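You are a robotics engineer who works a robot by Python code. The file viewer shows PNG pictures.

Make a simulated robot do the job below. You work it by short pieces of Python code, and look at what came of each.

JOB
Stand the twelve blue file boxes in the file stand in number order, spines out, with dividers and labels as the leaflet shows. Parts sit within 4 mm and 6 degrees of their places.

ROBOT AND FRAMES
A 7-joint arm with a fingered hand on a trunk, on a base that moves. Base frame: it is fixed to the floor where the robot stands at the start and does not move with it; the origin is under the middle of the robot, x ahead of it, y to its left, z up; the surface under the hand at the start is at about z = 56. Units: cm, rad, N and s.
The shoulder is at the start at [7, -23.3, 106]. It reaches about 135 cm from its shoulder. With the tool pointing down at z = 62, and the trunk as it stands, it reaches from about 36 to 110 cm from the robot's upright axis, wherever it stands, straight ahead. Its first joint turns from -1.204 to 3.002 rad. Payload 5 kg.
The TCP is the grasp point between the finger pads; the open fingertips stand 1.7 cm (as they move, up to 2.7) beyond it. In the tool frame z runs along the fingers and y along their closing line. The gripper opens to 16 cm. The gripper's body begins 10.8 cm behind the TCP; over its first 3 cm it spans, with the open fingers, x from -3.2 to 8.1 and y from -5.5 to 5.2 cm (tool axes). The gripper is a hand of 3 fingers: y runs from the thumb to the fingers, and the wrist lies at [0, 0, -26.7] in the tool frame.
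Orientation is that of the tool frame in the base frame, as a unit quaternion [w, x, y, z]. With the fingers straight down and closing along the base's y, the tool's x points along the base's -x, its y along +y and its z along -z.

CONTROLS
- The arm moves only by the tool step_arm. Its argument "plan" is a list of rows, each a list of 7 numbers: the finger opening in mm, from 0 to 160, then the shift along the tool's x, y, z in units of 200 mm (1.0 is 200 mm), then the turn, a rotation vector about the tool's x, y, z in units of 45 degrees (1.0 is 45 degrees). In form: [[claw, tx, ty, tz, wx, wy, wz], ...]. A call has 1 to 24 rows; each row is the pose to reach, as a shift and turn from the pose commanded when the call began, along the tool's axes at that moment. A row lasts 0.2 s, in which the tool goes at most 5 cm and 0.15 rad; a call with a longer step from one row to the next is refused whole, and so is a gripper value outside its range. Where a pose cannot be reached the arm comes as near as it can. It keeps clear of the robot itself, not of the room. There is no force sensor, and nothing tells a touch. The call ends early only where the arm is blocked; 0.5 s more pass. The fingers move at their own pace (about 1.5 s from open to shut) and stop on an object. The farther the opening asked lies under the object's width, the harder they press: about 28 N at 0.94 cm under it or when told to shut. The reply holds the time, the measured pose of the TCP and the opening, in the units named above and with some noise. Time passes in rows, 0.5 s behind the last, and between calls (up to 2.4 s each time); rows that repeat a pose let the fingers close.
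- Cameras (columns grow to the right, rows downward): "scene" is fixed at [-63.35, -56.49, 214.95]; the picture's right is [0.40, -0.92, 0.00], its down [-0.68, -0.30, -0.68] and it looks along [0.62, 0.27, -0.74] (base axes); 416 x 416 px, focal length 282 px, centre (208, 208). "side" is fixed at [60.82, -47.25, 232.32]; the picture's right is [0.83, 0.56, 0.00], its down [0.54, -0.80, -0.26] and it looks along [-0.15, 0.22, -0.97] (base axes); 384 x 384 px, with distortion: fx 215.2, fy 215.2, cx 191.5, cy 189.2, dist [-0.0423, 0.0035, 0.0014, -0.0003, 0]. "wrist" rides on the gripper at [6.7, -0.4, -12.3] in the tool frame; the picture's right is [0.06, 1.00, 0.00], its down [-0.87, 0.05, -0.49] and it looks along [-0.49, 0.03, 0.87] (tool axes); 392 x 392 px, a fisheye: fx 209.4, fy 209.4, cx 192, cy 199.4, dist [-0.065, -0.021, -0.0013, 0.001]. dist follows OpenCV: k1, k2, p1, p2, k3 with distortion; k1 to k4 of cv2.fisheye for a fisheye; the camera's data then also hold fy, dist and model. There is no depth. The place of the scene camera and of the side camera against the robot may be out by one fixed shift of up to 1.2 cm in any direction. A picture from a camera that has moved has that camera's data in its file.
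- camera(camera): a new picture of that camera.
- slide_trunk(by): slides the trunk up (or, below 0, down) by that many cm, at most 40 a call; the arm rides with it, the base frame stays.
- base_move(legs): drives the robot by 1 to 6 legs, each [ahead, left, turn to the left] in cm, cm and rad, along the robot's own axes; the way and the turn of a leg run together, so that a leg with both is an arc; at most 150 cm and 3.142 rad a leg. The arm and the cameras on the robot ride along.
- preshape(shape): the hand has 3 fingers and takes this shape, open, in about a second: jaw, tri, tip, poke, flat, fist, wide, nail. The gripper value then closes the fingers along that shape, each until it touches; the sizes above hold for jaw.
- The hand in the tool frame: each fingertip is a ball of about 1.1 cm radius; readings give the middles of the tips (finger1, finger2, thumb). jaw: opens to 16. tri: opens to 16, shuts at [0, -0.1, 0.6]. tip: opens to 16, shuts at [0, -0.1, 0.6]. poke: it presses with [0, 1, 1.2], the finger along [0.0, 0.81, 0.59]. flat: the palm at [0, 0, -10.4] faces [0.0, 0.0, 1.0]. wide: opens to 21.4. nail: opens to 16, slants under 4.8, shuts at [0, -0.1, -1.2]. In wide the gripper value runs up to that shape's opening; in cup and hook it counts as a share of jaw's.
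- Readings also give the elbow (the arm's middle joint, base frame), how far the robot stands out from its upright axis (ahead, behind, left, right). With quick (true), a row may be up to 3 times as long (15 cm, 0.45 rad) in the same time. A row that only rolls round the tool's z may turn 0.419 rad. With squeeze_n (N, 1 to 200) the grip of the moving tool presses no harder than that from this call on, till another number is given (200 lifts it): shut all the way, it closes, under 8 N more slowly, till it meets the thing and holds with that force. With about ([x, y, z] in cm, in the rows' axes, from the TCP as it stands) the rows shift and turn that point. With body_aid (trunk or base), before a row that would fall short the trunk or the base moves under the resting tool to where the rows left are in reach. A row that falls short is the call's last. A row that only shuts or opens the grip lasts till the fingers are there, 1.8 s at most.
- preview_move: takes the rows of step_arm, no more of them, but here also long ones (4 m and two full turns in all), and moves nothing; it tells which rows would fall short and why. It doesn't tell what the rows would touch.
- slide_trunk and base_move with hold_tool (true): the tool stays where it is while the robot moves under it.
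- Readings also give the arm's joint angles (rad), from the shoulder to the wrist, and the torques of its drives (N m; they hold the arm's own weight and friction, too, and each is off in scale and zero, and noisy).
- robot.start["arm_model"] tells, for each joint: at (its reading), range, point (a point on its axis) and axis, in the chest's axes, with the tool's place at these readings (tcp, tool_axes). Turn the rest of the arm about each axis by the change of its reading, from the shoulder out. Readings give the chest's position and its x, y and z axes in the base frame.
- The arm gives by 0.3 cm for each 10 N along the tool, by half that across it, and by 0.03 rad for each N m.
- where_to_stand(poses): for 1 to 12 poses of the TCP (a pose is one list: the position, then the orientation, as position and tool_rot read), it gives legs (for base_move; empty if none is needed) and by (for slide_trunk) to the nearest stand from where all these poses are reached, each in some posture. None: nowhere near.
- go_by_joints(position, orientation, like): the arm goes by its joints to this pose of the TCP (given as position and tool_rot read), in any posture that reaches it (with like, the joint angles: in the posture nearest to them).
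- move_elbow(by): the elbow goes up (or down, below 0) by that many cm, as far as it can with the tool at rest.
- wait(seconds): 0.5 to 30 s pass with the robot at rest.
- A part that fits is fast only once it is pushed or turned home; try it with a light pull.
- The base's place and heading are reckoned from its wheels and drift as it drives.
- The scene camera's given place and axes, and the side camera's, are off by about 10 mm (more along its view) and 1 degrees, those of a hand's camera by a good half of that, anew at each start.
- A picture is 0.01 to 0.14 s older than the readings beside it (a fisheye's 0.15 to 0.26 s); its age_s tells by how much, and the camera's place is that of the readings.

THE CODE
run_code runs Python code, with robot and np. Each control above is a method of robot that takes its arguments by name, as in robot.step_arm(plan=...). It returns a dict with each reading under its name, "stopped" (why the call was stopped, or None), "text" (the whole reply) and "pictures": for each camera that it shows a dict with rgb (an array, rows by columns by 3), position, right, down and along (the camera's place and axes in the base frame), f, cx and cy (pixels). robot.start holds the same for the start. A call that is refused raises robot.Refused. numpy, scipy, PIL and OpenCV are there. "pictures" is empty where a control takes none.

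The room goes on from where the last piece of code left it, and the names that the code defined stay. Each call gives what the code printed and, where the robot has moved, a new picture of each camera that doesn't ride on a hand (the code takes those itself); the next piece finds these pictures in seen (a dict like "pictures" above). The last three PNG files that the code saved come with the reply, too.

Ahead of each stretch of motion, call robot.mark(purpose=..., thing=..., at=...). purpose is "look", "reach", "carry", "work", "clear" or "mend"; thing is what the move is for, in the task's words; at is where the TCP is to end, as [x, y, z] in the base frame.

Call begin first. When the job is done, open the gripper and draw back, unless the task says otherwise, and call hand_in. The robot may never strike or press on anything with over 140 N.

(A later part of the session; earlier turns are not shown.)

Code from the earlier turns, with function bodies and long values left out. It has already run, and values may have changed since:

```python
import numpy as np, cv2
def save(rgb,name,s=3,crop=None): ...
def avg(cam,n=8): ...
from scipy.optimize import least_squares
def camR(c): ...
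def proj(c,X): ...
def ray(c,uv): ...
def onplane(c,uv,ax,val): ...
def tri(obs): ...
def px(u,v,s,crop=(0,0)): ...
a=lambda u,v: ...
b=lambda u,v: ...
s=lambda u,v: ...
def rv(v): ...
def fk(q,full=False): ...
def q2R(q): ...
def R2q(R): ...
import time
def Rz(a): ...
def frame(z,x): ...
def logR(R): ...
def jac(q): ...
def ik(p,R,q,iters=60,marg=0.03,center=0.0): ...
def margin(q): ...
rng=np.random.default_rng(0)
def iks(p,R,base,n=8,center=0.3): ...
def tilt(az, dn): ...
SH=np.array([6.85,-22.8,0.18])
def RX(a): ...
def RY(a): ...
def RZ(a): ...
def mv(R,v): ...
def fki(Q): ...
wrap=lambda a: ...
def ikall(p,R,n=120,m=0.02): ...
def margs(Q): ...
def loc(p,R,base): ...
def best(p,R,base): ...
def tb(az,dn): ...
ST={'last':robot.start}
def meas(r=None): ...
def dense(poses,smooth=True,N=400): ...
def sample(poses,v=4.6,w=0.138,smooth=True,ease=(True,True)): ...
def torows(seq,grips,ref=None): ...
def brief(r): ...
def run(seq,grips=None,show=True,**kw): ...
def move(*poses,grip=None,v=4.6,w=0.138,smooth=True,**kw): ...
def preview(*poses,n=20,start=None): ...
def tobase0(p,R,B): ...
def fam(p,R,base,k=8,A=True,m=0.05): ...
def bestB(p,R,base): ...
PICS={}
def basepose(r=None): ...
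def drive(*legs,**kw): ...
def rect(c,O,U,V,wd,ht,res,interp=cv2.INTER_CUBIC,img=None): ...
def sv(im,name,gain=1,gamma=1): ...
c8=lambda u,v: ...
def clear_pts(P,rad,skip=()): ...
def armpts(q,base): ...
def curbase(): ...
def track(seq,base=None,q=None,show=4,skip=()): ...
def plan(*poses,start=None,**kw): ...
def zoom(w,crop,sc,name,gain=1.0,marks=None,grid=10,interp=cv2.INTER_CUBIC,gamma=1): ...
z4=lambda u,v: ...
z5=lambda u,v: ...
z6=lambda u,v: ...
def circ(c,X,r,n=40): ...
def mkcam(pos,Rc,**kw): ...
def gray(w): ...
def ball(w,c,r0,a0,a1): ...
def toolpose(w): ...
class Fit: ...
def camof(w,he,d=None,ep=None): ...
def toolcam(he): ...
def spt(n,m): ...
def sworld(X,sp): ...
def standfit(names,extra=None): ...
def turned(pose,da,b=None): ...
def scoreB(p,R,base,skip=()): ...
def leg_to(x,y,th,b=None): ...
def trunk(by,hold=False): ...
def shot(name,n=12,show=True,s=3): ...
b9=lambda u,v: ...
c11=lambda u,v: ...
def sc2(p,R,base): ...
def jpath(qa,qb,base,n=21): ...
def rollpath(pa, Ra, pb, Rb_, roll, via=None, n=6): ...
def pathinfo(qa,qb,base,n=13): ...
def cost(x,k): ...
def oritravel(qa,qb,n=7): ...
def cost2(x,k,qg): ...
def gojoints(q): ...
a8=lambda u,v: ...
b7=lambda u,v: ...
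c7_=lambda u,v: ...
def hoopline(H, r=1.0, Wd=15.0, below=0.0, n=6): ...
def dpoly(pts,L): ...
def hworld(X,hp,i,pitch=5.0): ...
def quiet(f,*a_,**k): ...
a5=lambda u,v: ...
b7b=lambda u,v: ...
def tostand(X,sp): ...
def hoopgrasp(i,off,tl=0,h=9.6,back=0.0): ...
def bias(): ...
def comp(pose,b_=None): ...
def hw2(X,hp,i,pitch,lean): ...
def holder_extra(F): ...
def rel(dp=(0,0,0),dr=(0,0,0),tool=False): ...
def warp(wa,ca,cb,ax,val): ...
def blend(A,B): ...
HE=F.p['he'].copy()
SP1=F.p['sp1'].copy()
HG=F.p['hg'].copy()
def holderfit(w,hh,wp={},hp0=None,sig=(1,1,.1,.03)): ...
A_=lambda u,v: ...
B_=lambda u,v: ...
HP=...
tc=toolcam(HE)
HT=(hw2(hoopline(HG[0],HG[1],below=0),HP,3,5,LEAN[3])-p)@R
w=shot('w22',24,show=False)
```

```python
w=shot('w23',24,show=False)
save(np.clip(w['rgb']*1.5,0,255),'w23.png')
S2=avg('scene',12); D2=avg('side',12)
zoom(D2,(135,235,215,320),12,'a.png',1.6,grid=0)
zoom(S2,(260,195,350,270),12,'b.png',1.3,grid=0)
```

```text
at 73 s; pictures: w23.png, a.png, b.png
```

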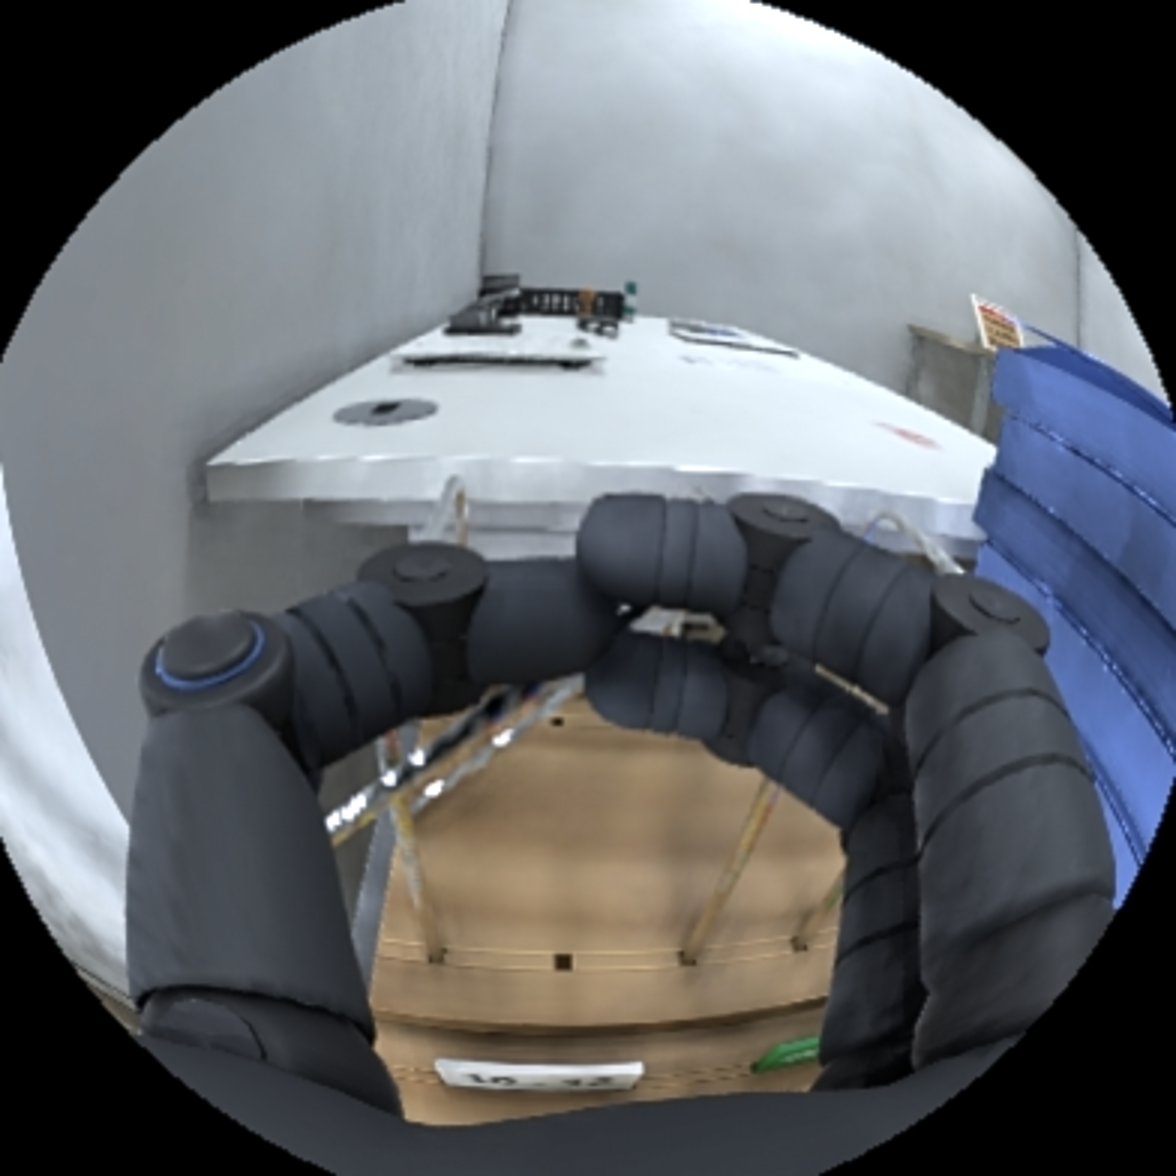

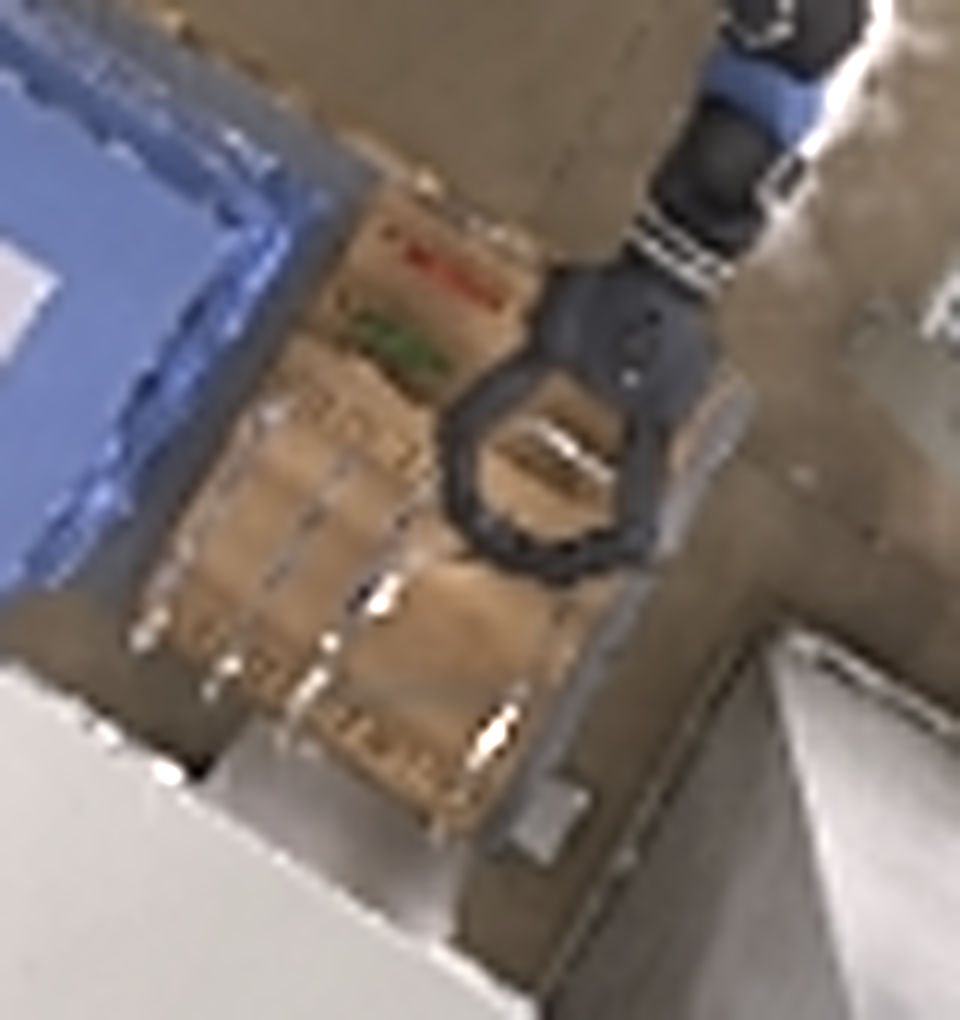

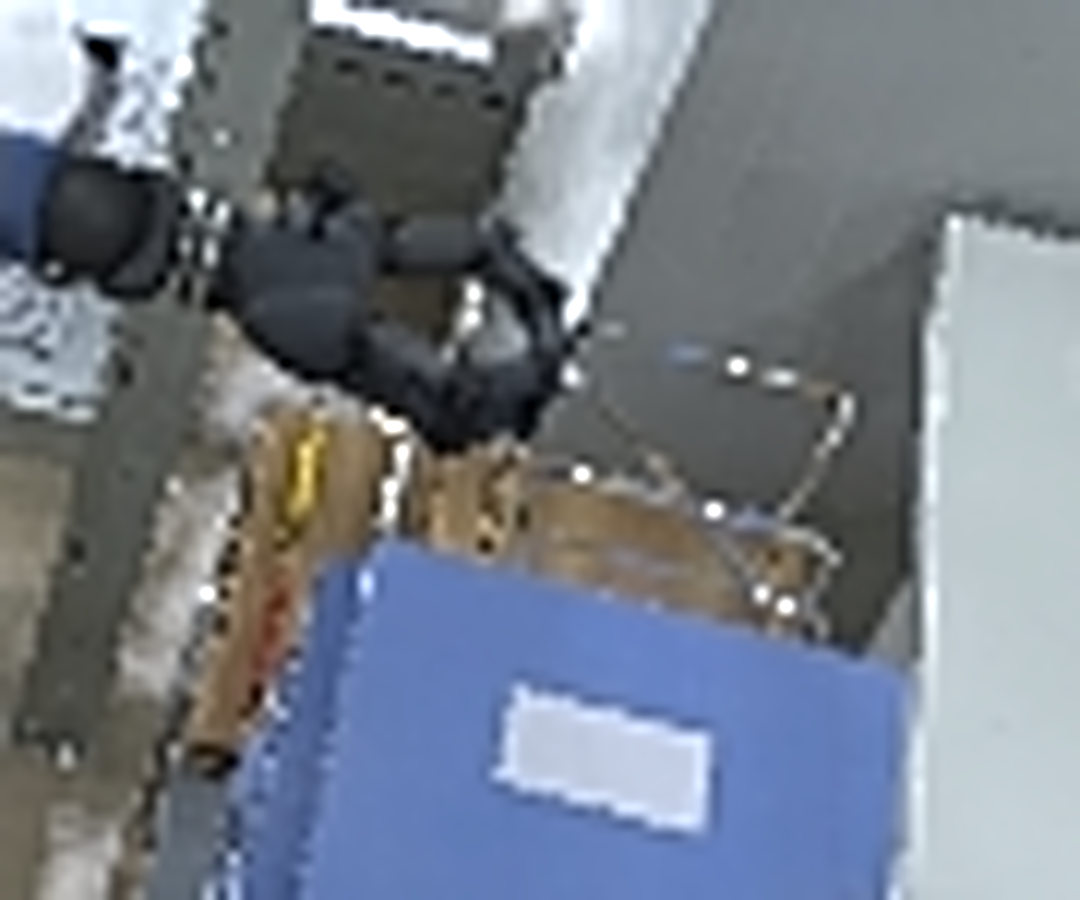

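```python
w23=PICS['w23']; c=camof(w23,HE)
mk=[(proj(c,hw2(hoopline(HG[0],HG[1]),HP,i,5,0)),(255,0,0),1) for i in (1,2,4)]
zoom(w23,(100,150,280,330),7,'a.png',1.7,mk)
D2=avg('side',40); S2=avg('scene',40)
zoom(D2,(143,265,193,312),22,'b.png',1.7,grid=5)
zoom(S2,(297,212,340,256),24,'c.png',1.4,grid=5)
```

```text
at 73 s; pictures: a.png, b.png, c.png
```

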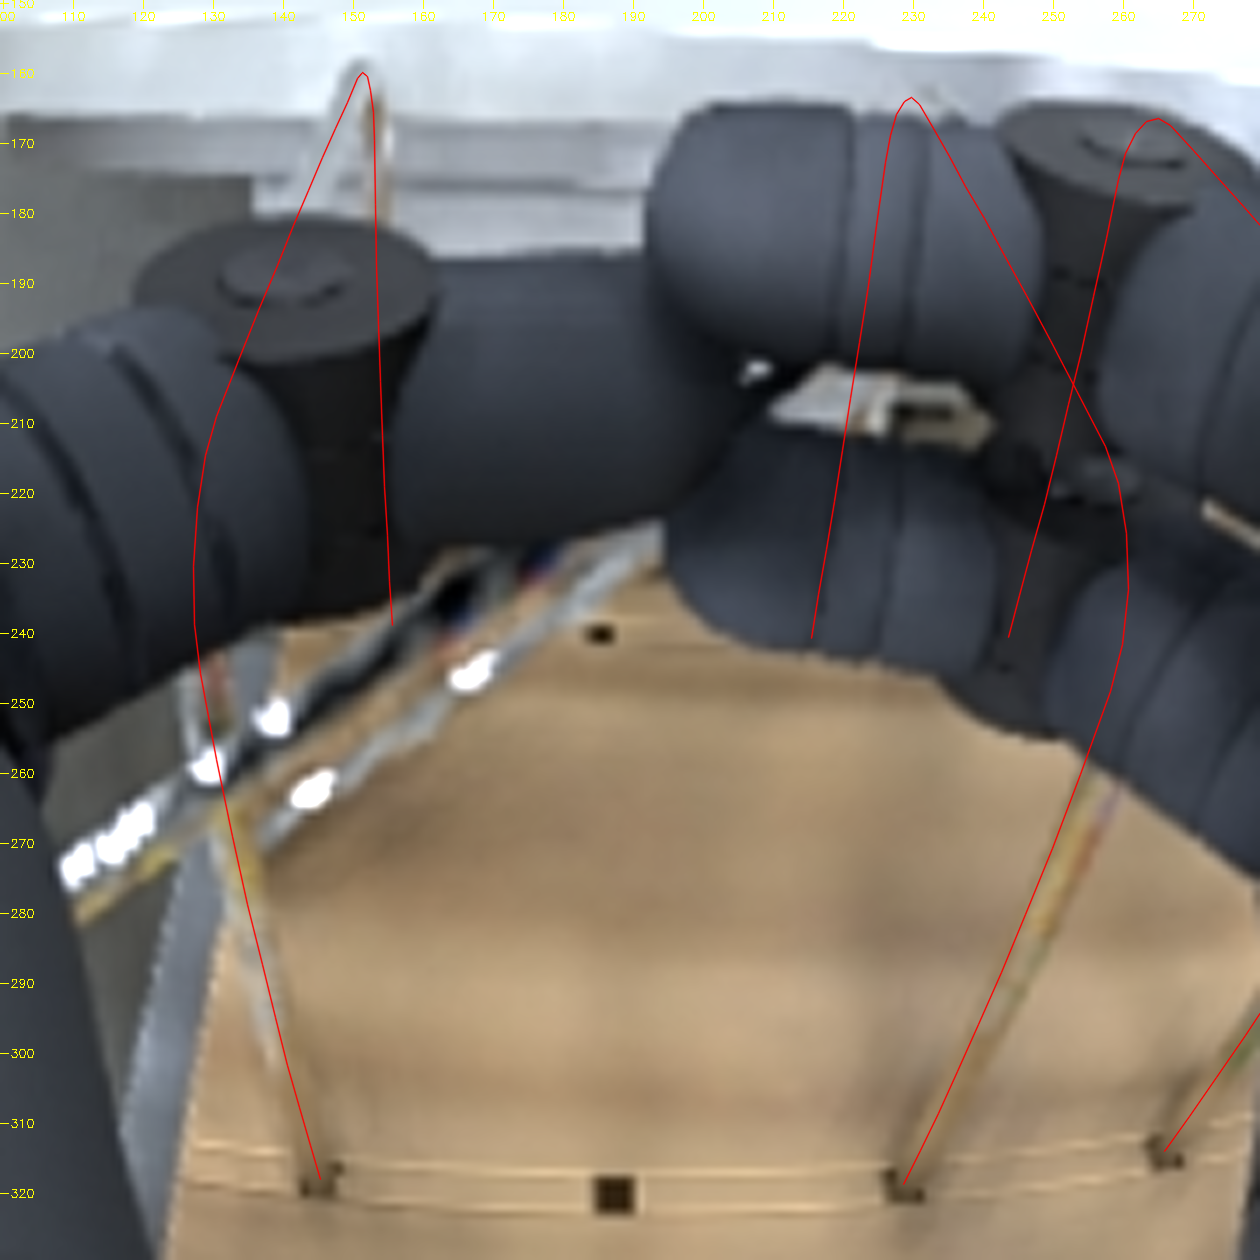

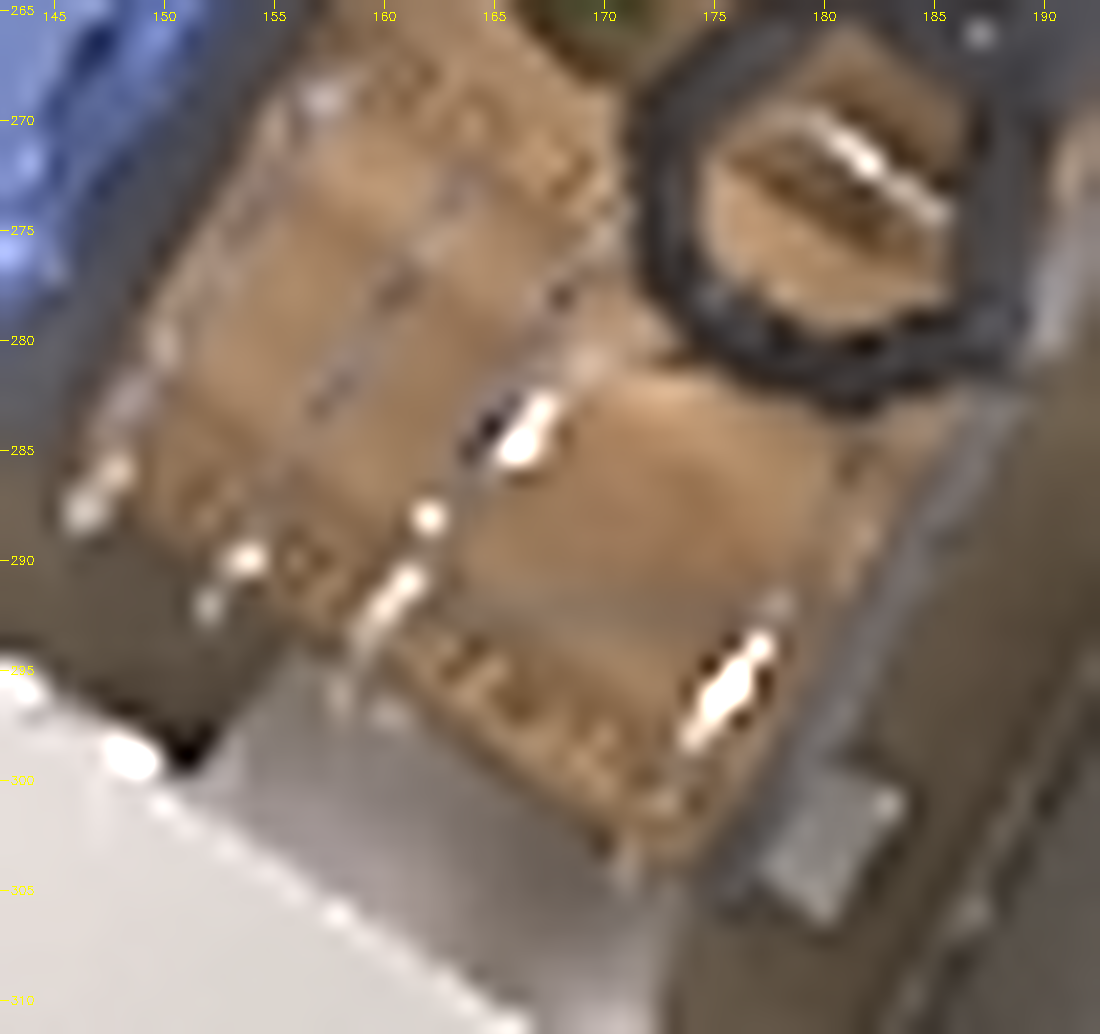

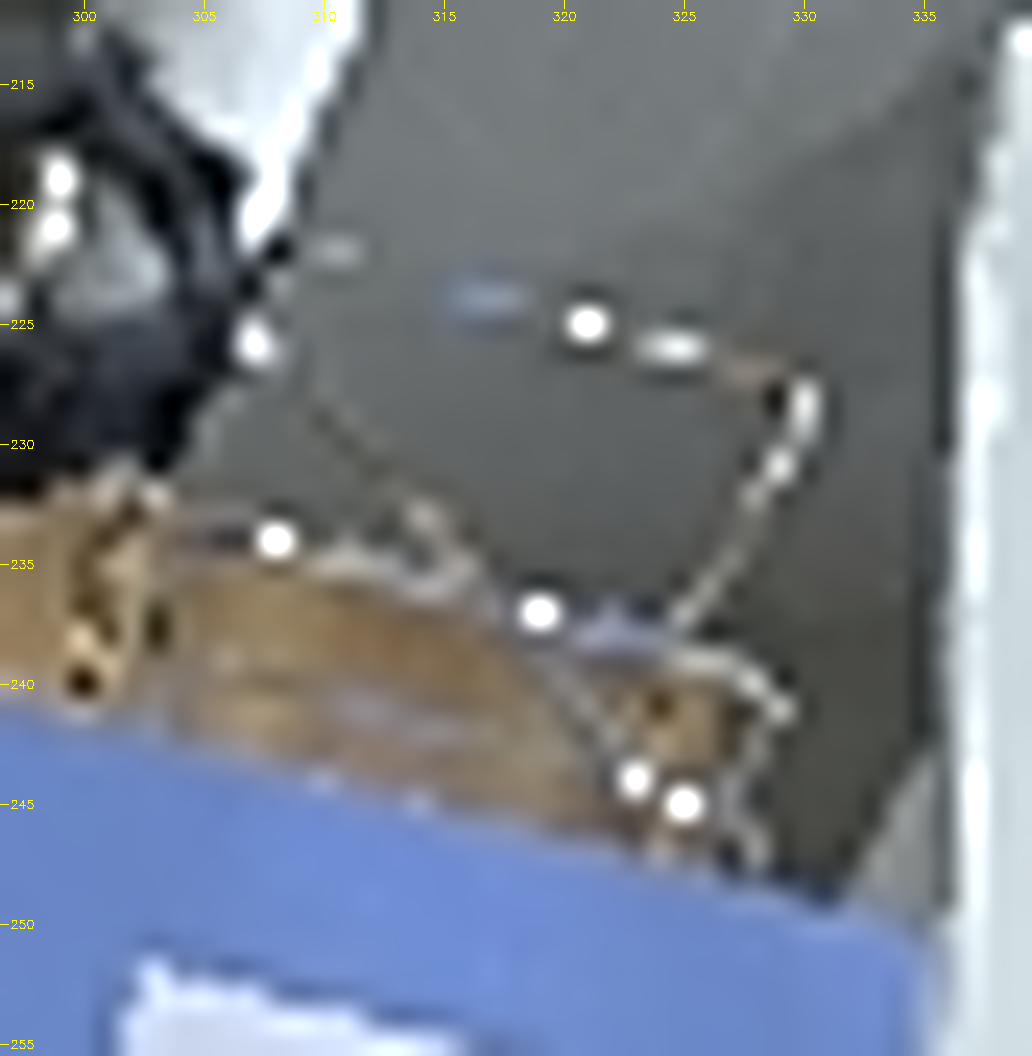

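```python
HL=hoopline(14.25,2.0,below=2.6,n=5)
print('scene hoop4',proj(S2,hworld([[15,0,12.8],[7,0,14.25],[15,0,0],[0,0,0]],HP,4)),proj(S2,hworld([[15,0,0],[0,0,0]],HP,3)))
print('side',proj(D2,hworld([[15,0,13],[0,0,13]],HP,4)),proj(D2,hworld([[15,0,13],[0,0,13]],HP,0)))
dS=np.array([324,241])-proj(S2,hworld([15,0,0],HP,3))[0]; dD=np.array([171,304.3])-proj(D2,hworld([14.5,0,13.6],HP,4))[0]; print(dS,dD)
ow=np.array([(110,276.5),(130,261.5),(150,247),(165,236),(177,227)]); ow2=np.array([(137,269),(144,262.5),(167,246),(192,227)])
os_=np.array([(309,228),(311,230),(314,233),(320,240),(323,244),(325,245)])-dS; od=np.array([(166.5,284),(169.5,281),(162,288),(160.5,292),(173,281)])-dD
def hp6(x): return HL@rv(x[3:]).T+x[:3]
def fres(x):
    X=hp6(x); uw=proj(c,X); d1=np.linalg.norm(X[:10]-c['position'],axis=1).min()
    return np.r_[dpoly(ow,uw[:10]),dpoly(ow2,uw[-10:]),dpoly(os_,proj(S2,X))*1.5,dpoly(od,proj(D2,X))*1.0,(X[:,2].min()-60.0)*1.5,(d1-12.5)/1.5]
sol=[]
for i in range(60):
    R0_=Rz(HP[3])@rv(rng.normal(0,.6,3)); cen=np.array([66,-77,68.])+rng.normal(0,2,3)
    x0=np.r_[cen-R0_@[7.5,0,8],logR(R0_)]; r_=least_squares(fres,x0,max_nfev=60); sol.append((r_.cost,r_.x))
sol.sort(key=lambda t:t[0])
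for cst,x in sol[:5]:
    X=hp6(x); print(round(cst,1),'ftip',X[0],'fcorner',X[11],'rcorner',X[-12],'rtip',X[-1])
X=hp6(sol[0][1]); print('hand',ST['last']['position'])
zoom(w23,(60,150,280,330),5,'a.png',1.7,[(proj(c,X),(255,0,0),1)])
zoom(D2,(143,265,193,312),18,'b.png',1.7,[(proj(D2,X)+dD,(255,0,0),1)],grid=5)
zoom(S2,(290,212,340,256),18,'c.png',1.4,[(proj(S2,X)+dS,(255,0,0),1)],grid=5)
```

```text
scene hoop4 [[333.47 229.77]
 [321.21 224.98]
 [327.23 241.55]
 [304.5  235.37]] [[326.65 247.36]
 [303.55 240.97]]
side [[172.56 303.42]
 [184.03 283.21]] [[147.95 287.2 ]
 [159.69 267.62]]
[-2.65 -6.36] [-1.88  1.34]
85.1 ftip [ 70.64 -66.9   72.05] fcorner [ 59.02 -77.62  75.92] rcorner [ 62.01 -85.56  65.  ] rtip [ 73.89 -75.52  60.2 ]
85.1 ftip [ 70.65 -66.91  72.04] fcorner [ 59.02 -77.62  75.91] rcorner [ 62.01 -85.56  65.  ] rtip [ 73.89 -75.52  60.2 ]
85.1 ftip [ 70.65 -66.91  72.04] fcorner [ 59.03 -77.62  75.91] rcorner [ 62.02 -85.56  64.99] rtip [ 73.89 -75.52  60.2 ]
85.1 ftip [ 70.64 -66.89  72.06] fcorner [ 59.01 -77.6   75.94] rcorner [ 62.   -85.55  65.02] rtip [ 73.87 -75.51  60.22]
85.1 ftip [ 70.64 -66.89  72.06] fcorner [ 59.01 -77.6   75.94] rcorner [ 62.   -85.55  65.02] rtip [ 73.88 -75.51  60.22]
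hand [65.18, -70.73, 76.46]
at 73 s; pictures: a.png, b.png, c.png
```

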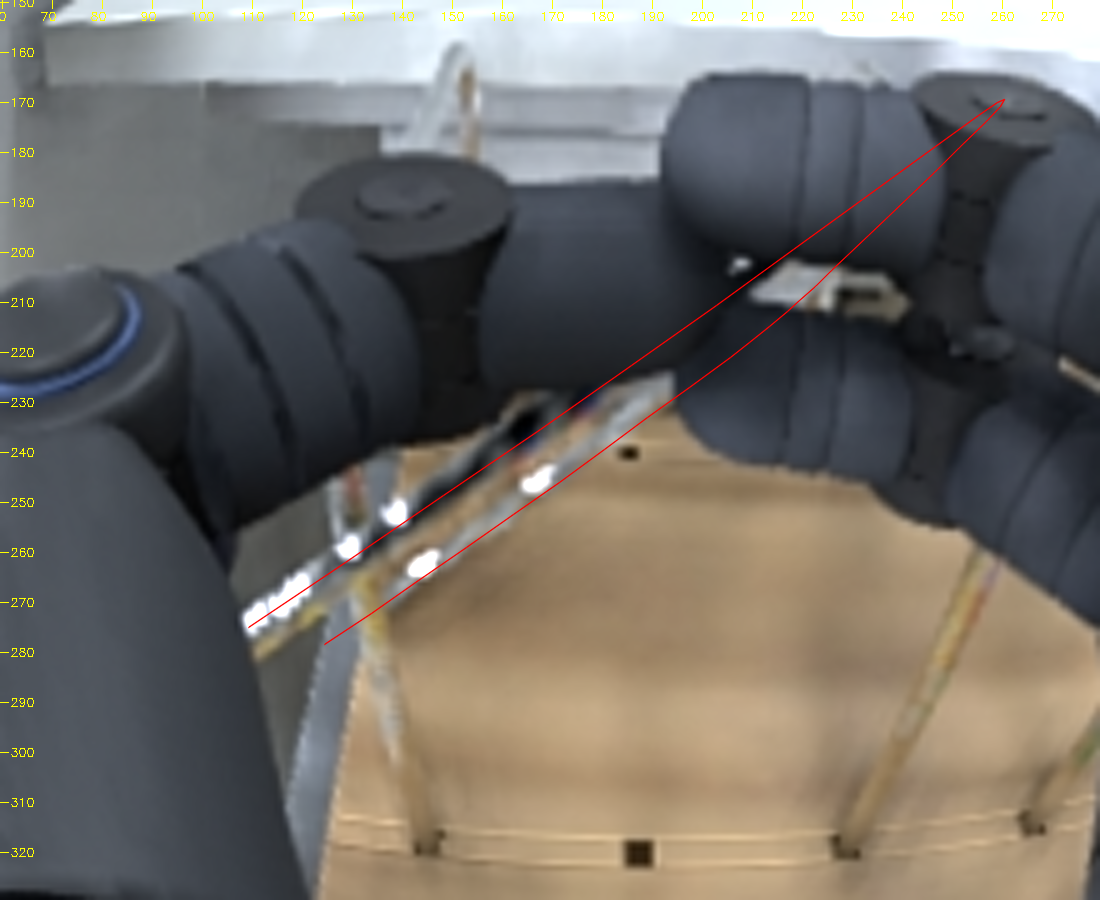

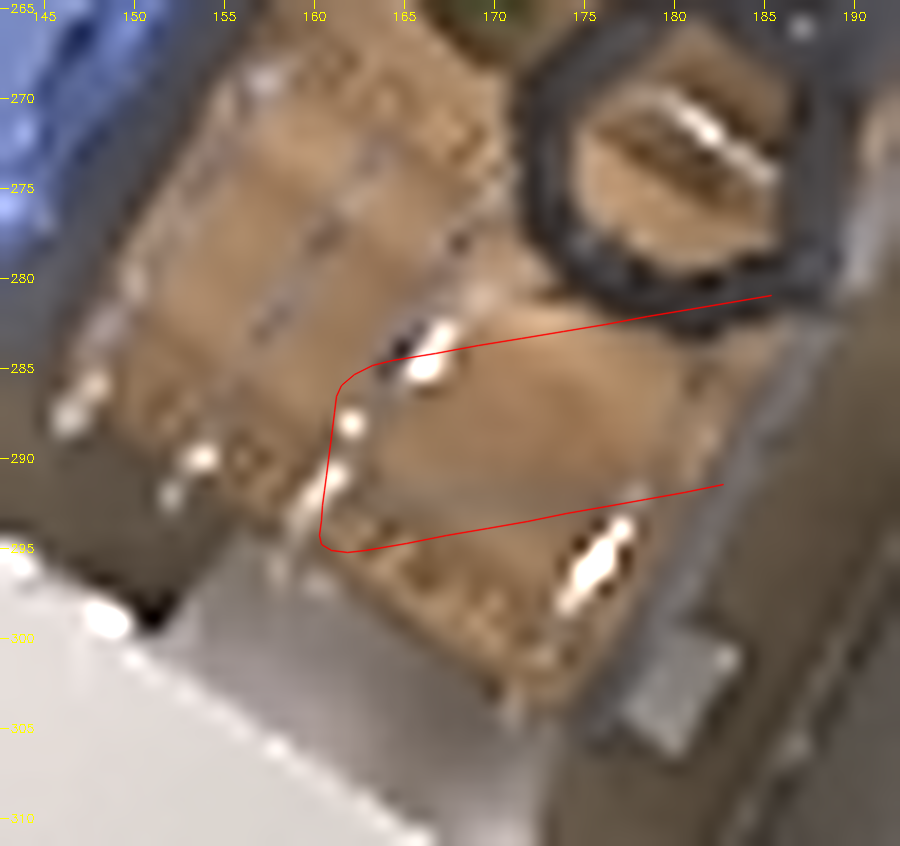

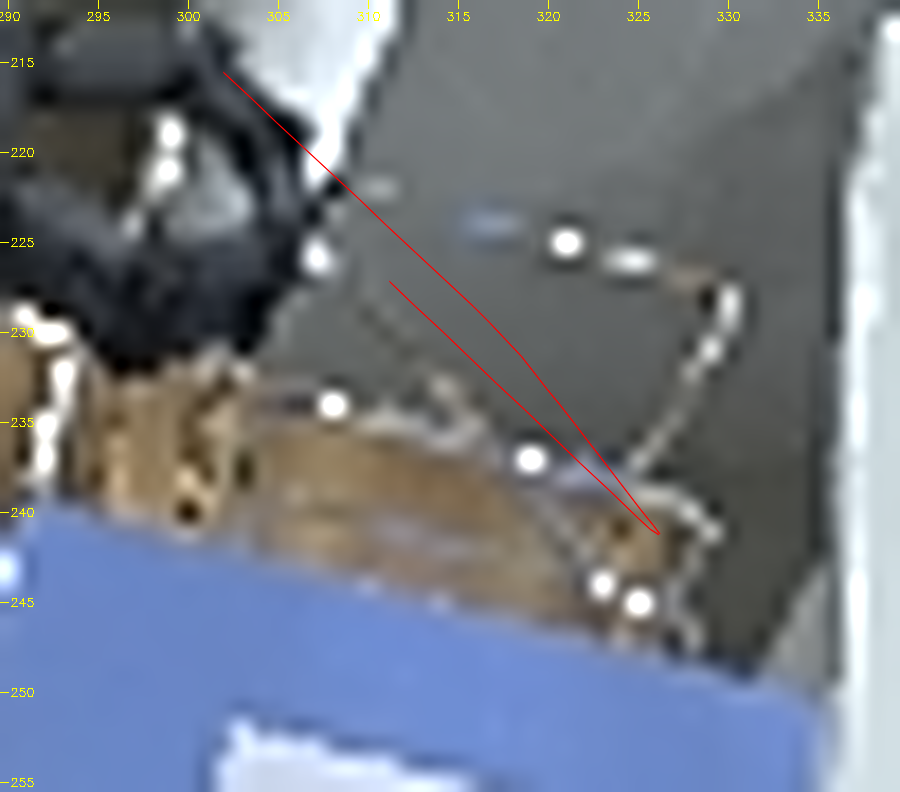

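```python
dS=np.array([-3.3,-1.0]); os_=np.array([(309,228),(311,230),(314,233),(320,240),(323,244),(325,245)])-dS
od=np.array([(166.5,284),(169.5,281),(173,281),(165,292.5),(172,293)])-dD
sol=[]
for i in range(40):
    R0_=Rz(HP[3])@rv(rng.normal(0,.6,3)); cen=np.array([66,-77,68.])+rng.normal(0,2,3)
    x0=np.r_[cen-R0_@[7.5,0,8],logR(R0_)]; r_=least_squares(fres,x0,max_nfev=60); sol.append((r_.cost,r_.x))
sol.sort(key=lambda t:t[0])
for cst,x in sol[:2]:
    X=hp6(x); print(round(cst,1),'ftip',X[0],'fcorner',X[11],'rcorner',X[-12],'rtip',X[-1])
XF=sol[0][1]
def hookR(xaz,th):
    # tool x level at azimuth xaz (deg); th = tilt from straight down, with the fingers going underneath
    x=Rz(np.radians(xaz))@[1,0,0]; return frame([0,0,-1],x)@RX(np.radians(th))
base=curbase()
R=hookR(93.5,30); print('z',R[:,2],'y',R[:,1])
for nm,p,R in [('pick4',[70.5,-78,73],hookR(93.5,0)),('pick1',[56,-78.5,73],hookR(93.5,20)),('pick0',[51,-79,73],hookR(93.5,35)),('pick4r',[70.5,-78,73],hookR(-86.5,0)),
    ('L-54',sworld([7.5,-54,16],SP1),hookR(183.2,55)),('L-30',sworld([7.5,-30,16],SP1),hookR(183.2,55)),
    ('R0',sworld([7.5,0,16],SP1),hookR(3.2,55)),('R-30',sworld([7.5,-30,16],SP1),hookR(3.2,55)),('Rt0',sworld([7.5,0,16],SP1),hookR(183.2,-55)),('Rt-30',sworld([7.5,-30,16],SP1),hookR(183.2,-55))]:
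    print(nm); fam(p,R,base,k=5,m=0.1,A=False)
```

```text
4.1 ftip [ 73.1  -66.45  69.63] fcorner [ 60.78 -73.48  77.61] rcorner [ 60.38 -84.04  68.7 ] rtip [ 72.67 -77.91  59.96]
4.1 ftip [ 73.08 -66.43  69.66] fcorner [ 60.76 -73.48  77.63] rcorner [ 60.38 -84.04  68.71] rtip [ 72.66 -77.89  59.99]
z [-0.5  -0.03 -0.87] y [ 0.86  0.05 -0.5 ]
pick4
    [ 1.03  1.28 -2.12  0.23 -0.95  0.95  1.43] m 0.20 E [ 38. -46. 117.]
    [ 0.3   1.02  1.22  0.53 -0.65 -1.57 -0.2 ] m 0.43 E [ 31. -46. 103.]
    [ 0.33  0.94  1.18  0.66 -0.11 -1.64 -0.7 ] m 0.37 E [ 32. -43. 100.]
    [ 0.39  0.95  1.08  0.62  0.41 -1.62 -1.16] m 0.39 E [ 33. -42. 101.]
    [ 0.71  1.08  1.01  0.23  0.95 -1.33 -1.71] m 0.20 E [ 39. -43. 112.]
pick1
    [ 1.    1.29 -2.21  0.29 -1.34  0.93  1.14] m 0.12 E [ 38. -46. 116.]
    [ 1.05  1.31 -2.23  0.34 -1.32  0.9   1.17] m 0.15 E [ 37. -47. 118.]
    [ 1.14  1.34 -2.32  0.42 -1.27  0.89  1.23] m 0.20 E [ 37. -48. 119.]
    [ 1.22  1.35 -2.42  0.47 -1.22  0.89  1.29] m 0.15 E [ 37. -48. 121.]
    [ 0.4   1.07  0.56  0.29  1.34 -1.87 -2.01] m 0.12 E [ 35. -45. 106.]
pick0
   none
pick4r
    [ 1.03  1.28 -2.12  0.23 -0.95  0.95 -1.71] m 0.20 E [ 38. -46. 117.]
    [ 0.31  0.96  1.22  0.62 -0.38 -1.62  2.69] m 0.32 E [ 31. -45. 101.]
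    [ 0.34  0.93  1.15  0.67  0.06 -1.64  2.29] m 0.37 E [ 32. -43. 100.]
    [ 0.41  0.96  1.06  0.59  0.51 -1.61  1.89] m 0.40 E [ 34. -42. 102.]
    [ 0.71  1.08  1.01  0.23  0.95 -1.33  1.43] m 0.20 E [ 39. -43. 112.]
L-54
   none
L-30
   none
R0
   none
R-30
    [ 1.63  0.5  -1.78  0.26 -1.05  1.07 -2.49] m 0.22 E [ 51.  -1. 130.]
    [ 1.75  0.68 -2.19  0.71 -0.18  1.05 -1.68] m 0.38 E [ 52. -12. 134.]
    [ 1.35  0.17  1.17  0.58 -0.7  -1.77  2.23] m 0.24 E [ 48.   9. 118.]
    [ 1.33  0.1   0.98  0.72  0.16 -1.8   1.48] m 0.21 E [ 46.  13. 117.]
    [ 1.52  0.25  0.97  0.26  1.05 -1.56  0.65] m 0.22 E [ 50.   6. 128.]
Rt0
   none
Rt-30
    [ 1.63  0.5  -1.78  0.26 -1.05  1.07  0.65] m 0.22 E [ 51.  -1. 130.]
    [ 1.75  0.68 -2.19  0.71 -0.18  1.05  1.46] m 0.38 E [ 52. -12. 134.]
    [ 1.35  0.17  1.17  0.58 -0.7  -1.77 -0.91] m 0.24 E [ 48.   9. 118.]
    [ 1.33  0.1   0.98  0.72  0.16 -1.8  -1.66] m 0.21 E [ 46.  13. 117.]
    [ 1.52  0.25  0.97  0.26  1.05 -1.56 -2.49] m 0.22 E [ 50.   6. 128.]
at 73 s; pictures: none, as the robot has not moved
```

```python
pa,Ra=ST['cmd']
robot.mark(purpose='mend',thing='divider',at=[float(x) for x in pa+[-1.5,6,-1.5]])
seq=[(pa+np.array(d),Ra) for d in [(-.15,.25,-.1),(-.3,.5,-.25),(-.5,.8,-.4),(-.7,1.1,-.6),(-.9,1.5,-.8),(-1.1,2,-1),(-1.3,2.6,-1.2),(-1.4,3.4,-1.3),(-1.5,4.5,-1.4),(-1.5,6,-1.5),(-1.5,6,-1.5)]]
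run(seq,0)
w=shot('w24',16,show=False); save(np.clip(w['rgb']*1.5,0,255),'w24.png')
D2=avg('side',12); zoom(D2,(135,245,205,315),14,'b.png',1.7,grid=5)
```

```text
t 75.8 stop None pos [63.52, -64.71, 74.82] open 0.0 q [0.651, 0.11, 1.48, 1.337, 0.59, 0.429, 1.084] elbow [29.47, 0.08, 83.99] base [-22.59, 4.45, 0.598] chest [-22.09, 3.94, 127.97]
  err [-0.04  0.18 -0.23] [0.23 0.23 0.04]
at 76 s; pictures: scene, side, w24.png, b.png
```

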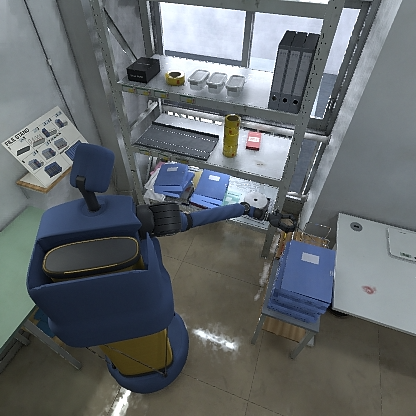

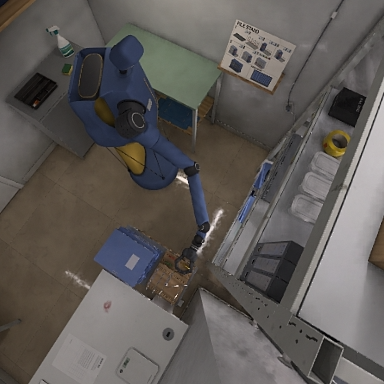

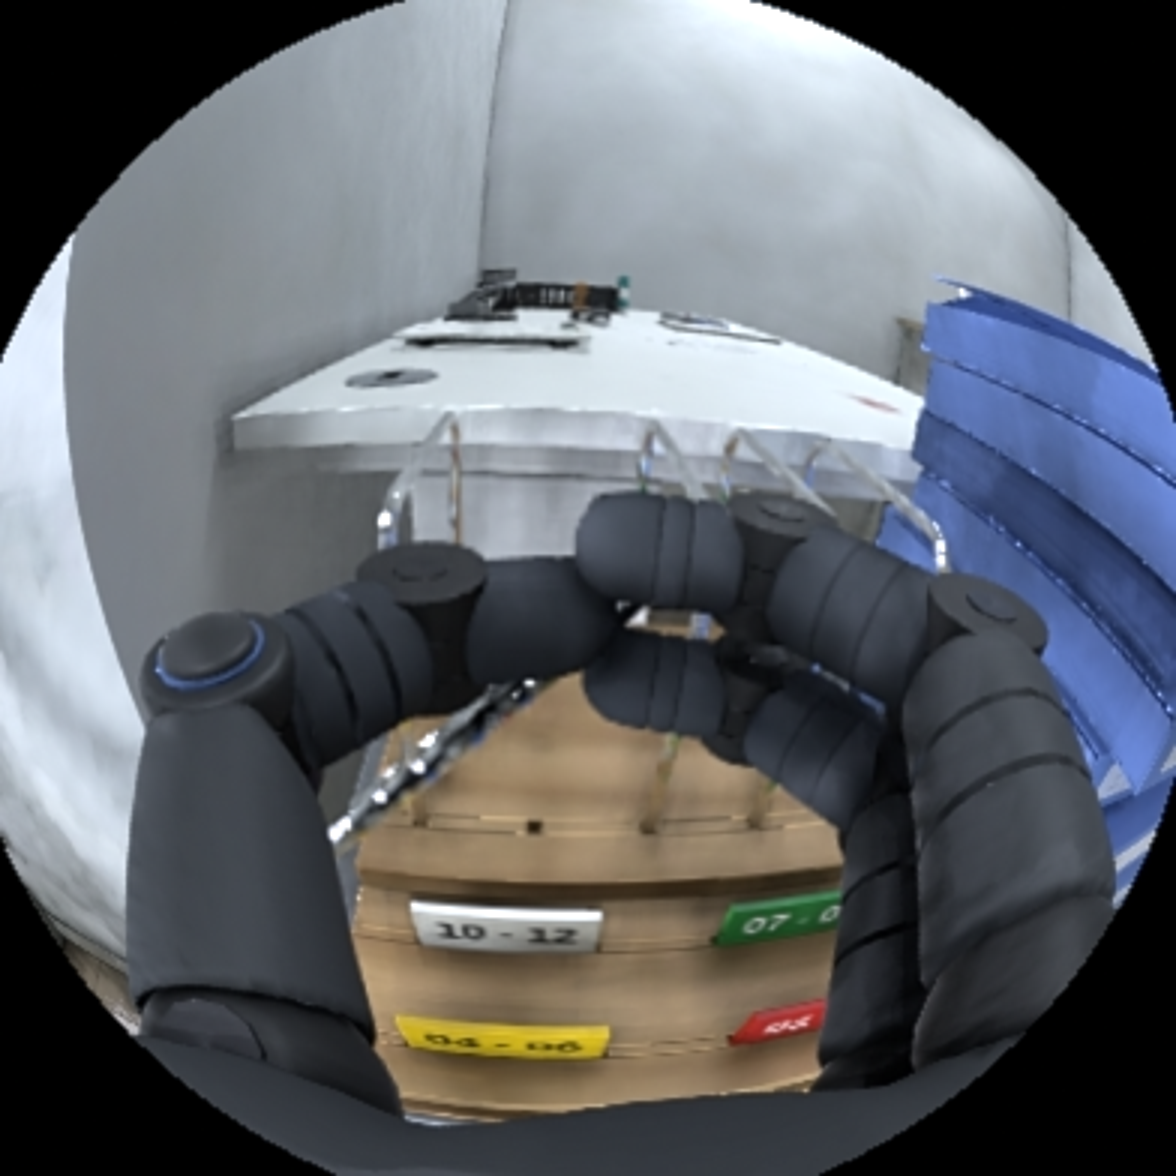

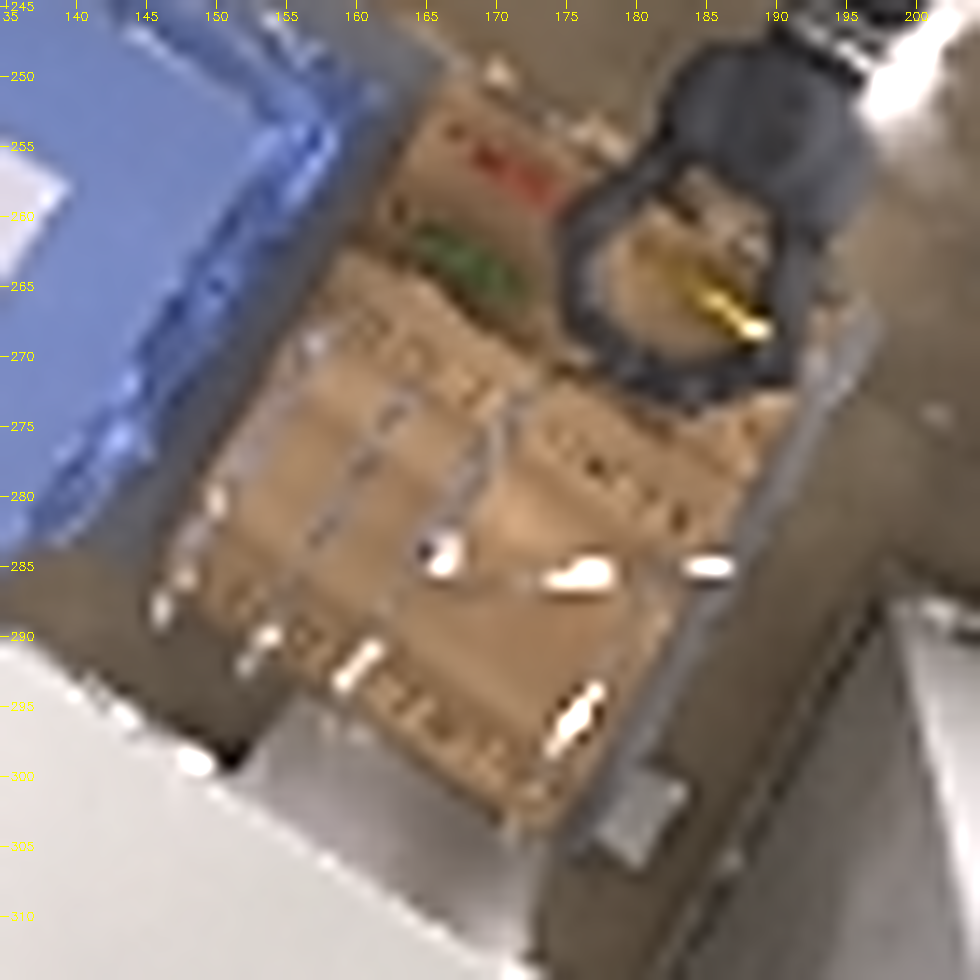

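```python
# finer obstacles (room frame turned 3.3 deg)
A4=np.radians(3.3); RM=Rz(A4); SU=SP1[:3]@RM; print(SU, HP[:3]@RM)
u0,v0=SU[:2]
OBS={'sh0':([u0-10.5,v0-109,33],[u0+42,v0+4,40.5]),'sh1':([u0-10.5,v0-109,82],[u0+42,v0+4,92]),'beam':([u0-10.5,v0-109,131],[u0-6,v0+4,138.5]),'sh2':([u0-10.5,v0-109,134],[u0+42,v0+4,138.5]),'things':([u0-8,v0-109,138],[u0+42,v0+4,172]),
 'postR':([u0-10.6,v0-115,0],[u0-5,v0-107,230]),'postL':([u0-10.6,v0+3.2,0],[u0+42,v0+10,230]),'tape':([u0+0,v0-76,89],[u0+13,v0-63,118]),
 'trolley':([3,-93,0],[70,-59,61.5]),'stack':([5,-91,56],[41,-62,86]),'desk':([10,-250,0],[82,-93,74]),'wallR':([80,-250,0],[140,-79,260]),
 'wallL':([-200,88,0],[140,120,260]),'leaf':([8,67,102],[55,88,132]),'green':([-100,41,0],[7,88,89])}
OL=np.array([v[0] for v in OBS.values()],float); OH=np.array([v[1] for v in OBS.values()],float); OK_=list(OBS)
tt=np.linspace(0,1,7)[1:,None,None]
def armcloud(Q,base):
    P,R,E,W5,W6=fki(Q); up=SH+(E-SH)*tt[2:]; fo=E+(W5-E)*tt
    pts=np.concatenate([up,fo,np.stack([W6,P-20*R[:,:,2],P-14*R[:,:,2],P-12.5*R[:,:,2]+6*R[:,:,0]])]).transpose(1,0,2)
    rad=np.r_[6,6,6,6.5,5.8,5.5,5.2,5,4.6,4.6,4.5,4,5,2.2]
    return pts@Rz(base[2]).T+[base[0],base[1],base[3]],rad
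def armclear(Q,base,skip=()):
    pts,rad=armcloud(np.atleast_2d(Q),base); pu=(pts@RM)[:,:,None]
    d=np.linalg.norm(np.maximum(0,np.maximum(OL-pu,pu-OH)),axis=-1)-rad[None,:,None]
    for k in skip: d[:,:,OK_.index(k)]=99
    d=d.min(1); return d.min(1),d.argmin(1)
def armpts(q,base):
    pts,rad=armcloud(np.atleast_2d(q),base); pts=pts[0]; return np.vstack([pts[:1]]*5+[pts[:4],pts[4:]]),np.r_[[6]*5,rad]
def basefree(bx,by):
    u=np.array([bx,by,0])@RM; lo=OL[:,:2]; hi=OH[:,:2]; d=np.linalg.norm(np.maximum(0,np.maximum(lo-u[:2],u[:2]-hi)),axis=1); return d.min()-28
def score(p,R,base,sel=None,cmin=1.5):
    Q=ikall(*loc(np.array(p,float),R,base),n=40)
    if sel is not None and len(Q): Q=Q[sel(Q)]
    if len(Q)==0: return 0,None
    cl,_=armclear(Q,base); m=margs(Q)*(cl>cmin)
    return round(float(m.max()),2),Q[m.argmax()]
down=lambda Q:(Q[:,1]<1.45)&(Q[:,2]>-1.3)
TH=55
sets={'pick':[([70.5,-78,73],hookR(93.5,0)),([56,-78.5,73],hookR(93.5,15)),([51,-79,73],hookR(93.5,30)),([60,-70,92],hookR(93.5,0))],
 'L54':[(sworld([a_,-54,16.5],SP1),hookR(183.2,TH)) for a_ in (7.5,-15)],'L30':[(sworld([a_,-30,16.5],SP1),hookR(183.2,TH)) for a_ in (7.5,-15)],
 'R0':[(sworld([a_,0,16.5],SP1),hookR(3.2,TH)) for a_ in (7.5,-15)],'R30':[(sworld([a_,-30,16.5],SP1),hookR(3.2,TH)) for a_ in (7.5,-15)],
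 'T0':[(sworld([a_,0,16.5],SP1),hookR(183.2,-TH)) for a_ in (7.5,-15)]}
t=time.time(); out={k:[] for k in sets}
for bx in (-15,0,15,30):
  for by in (-20,-5,10,25,40):
    if basefree(bx,by)<3: continue
    for hd in (-.4,0,.4,.8,1.2):
      for h in (108,128,148):
        for k,ps in sets.items():
            sc=[]
            for p,R in ps:
                sc.append(score(p,R,(bx,by,hd,h),down))
                if sc[-1][0]==0: break
            out[k].append((min(x[0] for x in sc),(bx,by,hd,h),sc[0][1]))
for k in out:
    out[k].sort(key=lambda r:-r[0]); print(k)
    for r in out[k][:5]: print('  ',r)
print(time.time()-t)
```

```text
[90.46 56.62 92.15] [ 45.95 -74.02  59.75]
pick
   (0.49, (15, 10, 0.4, 128), array([2.42, 1.13, 2.02, 1.46, 0.34, 0.44, 2.25]))
   (0.49, (30, 10, 0, 108), array([2.28, 0.54, 2.02, 1.76, 0.64, 0.45, 2.28]))
   (0.45, (0, -5, 0.4, 108), array([2.45, 0.7 , 2.04, 1.66, 0.41, 0.56, 2.52]))
   (0.45, (15, 10, 0.4, 108), array([2.38, 0.86, 1.69, 1.55, 0.79, 0.51, 2.47]))
   (0.44, (0, 10, 0.4, 108), array([2.46, 0.9 , 1.96, 1.32, 0.49, 0.73, 2.5 ]))
L54
   (0.4, (-15, -5, 1.2, 108), array([ 2.03,  0.31,  1.97,  1.07, -0.34,  1.37,  1.36]))
   (0.35, (-15, -20, 1.2, 128), array([ 1.65,  0.4 ,  2.21,  0.62, -0.94,  1.62,  1.02]))
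   (0.34, (-15, -20, 1.2, 108), array([ 1.94,  0.32,  1.98,  0.77, -0.04,  1.65,  1.69]))
   (0.19, (-15, -20, 1.2, 148), array([ 1.3 ,  0.52,  2.33,  0.22, -0.94,  1.76,  1.16]))
   (0.17, (0, -20, 1.2, 108), array([ 2.07,  0.04,  2.13,  1.26, -0.64,  1.45,  1.25]))
L30
   (0.27, (-15, -5, 1.2, 128), array([ 1.66,  0.37,  2.19,  0.52, -0.41,  1.73,  1.55]))
   (0.14, (-15, -5, 1.2, 108), array([ 1.87,  0.37,  2.04,  0.48, -0.04,  1.86,  1.74]))
   (0.14, (0, -20, 1.2, 128), array([ 1.66,  0.13,  2.19,  0.6 , -0.56,  1.87,  1.52]))
   (0.14, (0, -5, 1.2, 108), array([ 2.01,  0.  ,  2.08,  1.13, -0.34,  1.61,  1.52]))
   (0.05, (0, -20, 1.2, 108), array([ 1.9 ,  0.13,  2.14,  0.61, -0.04,  1.95,  1.89]))
R0
   (0.5, (15, -20, 0.8, 148), array([ 0.97,  0.22, -0.5 ,  0.97, -0.94, -0.41, -2.51]))
   (0.41, (-15, -5, 0.8, 108), array([ 1.57,  0.08,  0.84,  0.44, -0.04, -1.49,  2.03]))
   (0.38, (15, -20, 1.2, 148), array([ 0.67,  0.62, -0.14,  1.29, -1.01, -0.44, -2.35]))
   (0.38, (30, -20, 0.8, 148), array([ 0.71, -0.03, -0.16,  1.3 , -1.01, -0.84, -2.63]))
   (0.37, (0, -20, 0.8, 148), array([ 1.16, -0.03,  0.61,  0.4 , -0.56, -0.98,  2.49]))
R30
   (0.34, (-15, -20, 0.8, 128), array([ 1.3 ,  0.13,  1.13,  0.7 , -1.01, -1.66,  2.66]))
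   (0.34, (-15, -5, 0.4, 128), array([ 1.35, -0.06,  0.97,  0.45, -1.01, -1.56,  2.64]))
   (0.3, (-15, -20, 1.2, 148), array([ 1.06,  0.46,  1.55,  0.81, -1.17, -1.7 ,  2.54]))
   (0.3, (-15, -5, 0.4, 108), array([ 1.56, -0.07,  1.03,  0.44, -0.86, -1.71,  2.63]))
   (0.26, (-15, -20, 0.8, 108), array([ 1.59,  0.15,  0.68,  0.56,  1.09, -1.75,  0.95]))
T0
   (0.53, (15, -20, 0.8, 148), array([ 0.97,  0.22, -0.5 ,  0.97, -0.94, -0.41,  0.64]))
   (0.41, (-15, -5, 0.8, 108), array([ 1.57,  0.08,  0.84,  0.44, -0.04, -1.49, -1.11]))
   (0.38, (15, -20, 1.2, 148), array([ 0.67,  0.62, -0.14,  1.29, -1.01, -0.44,  0.79]))
   (0.38, (30, -20, 0.8, 148), array([ 0.71, -0.03, -0.16,  1.3 , -1.01, -0.84,  0.52]))
   (0.37, (0, -20, 0.8, 148), array([ 1.16, -0.03,  0.61,  0.4 , -0.56, -0.98, -0.65]))
3.437267780303955
at 76 s; pictures: none, as the robot has not moved
```

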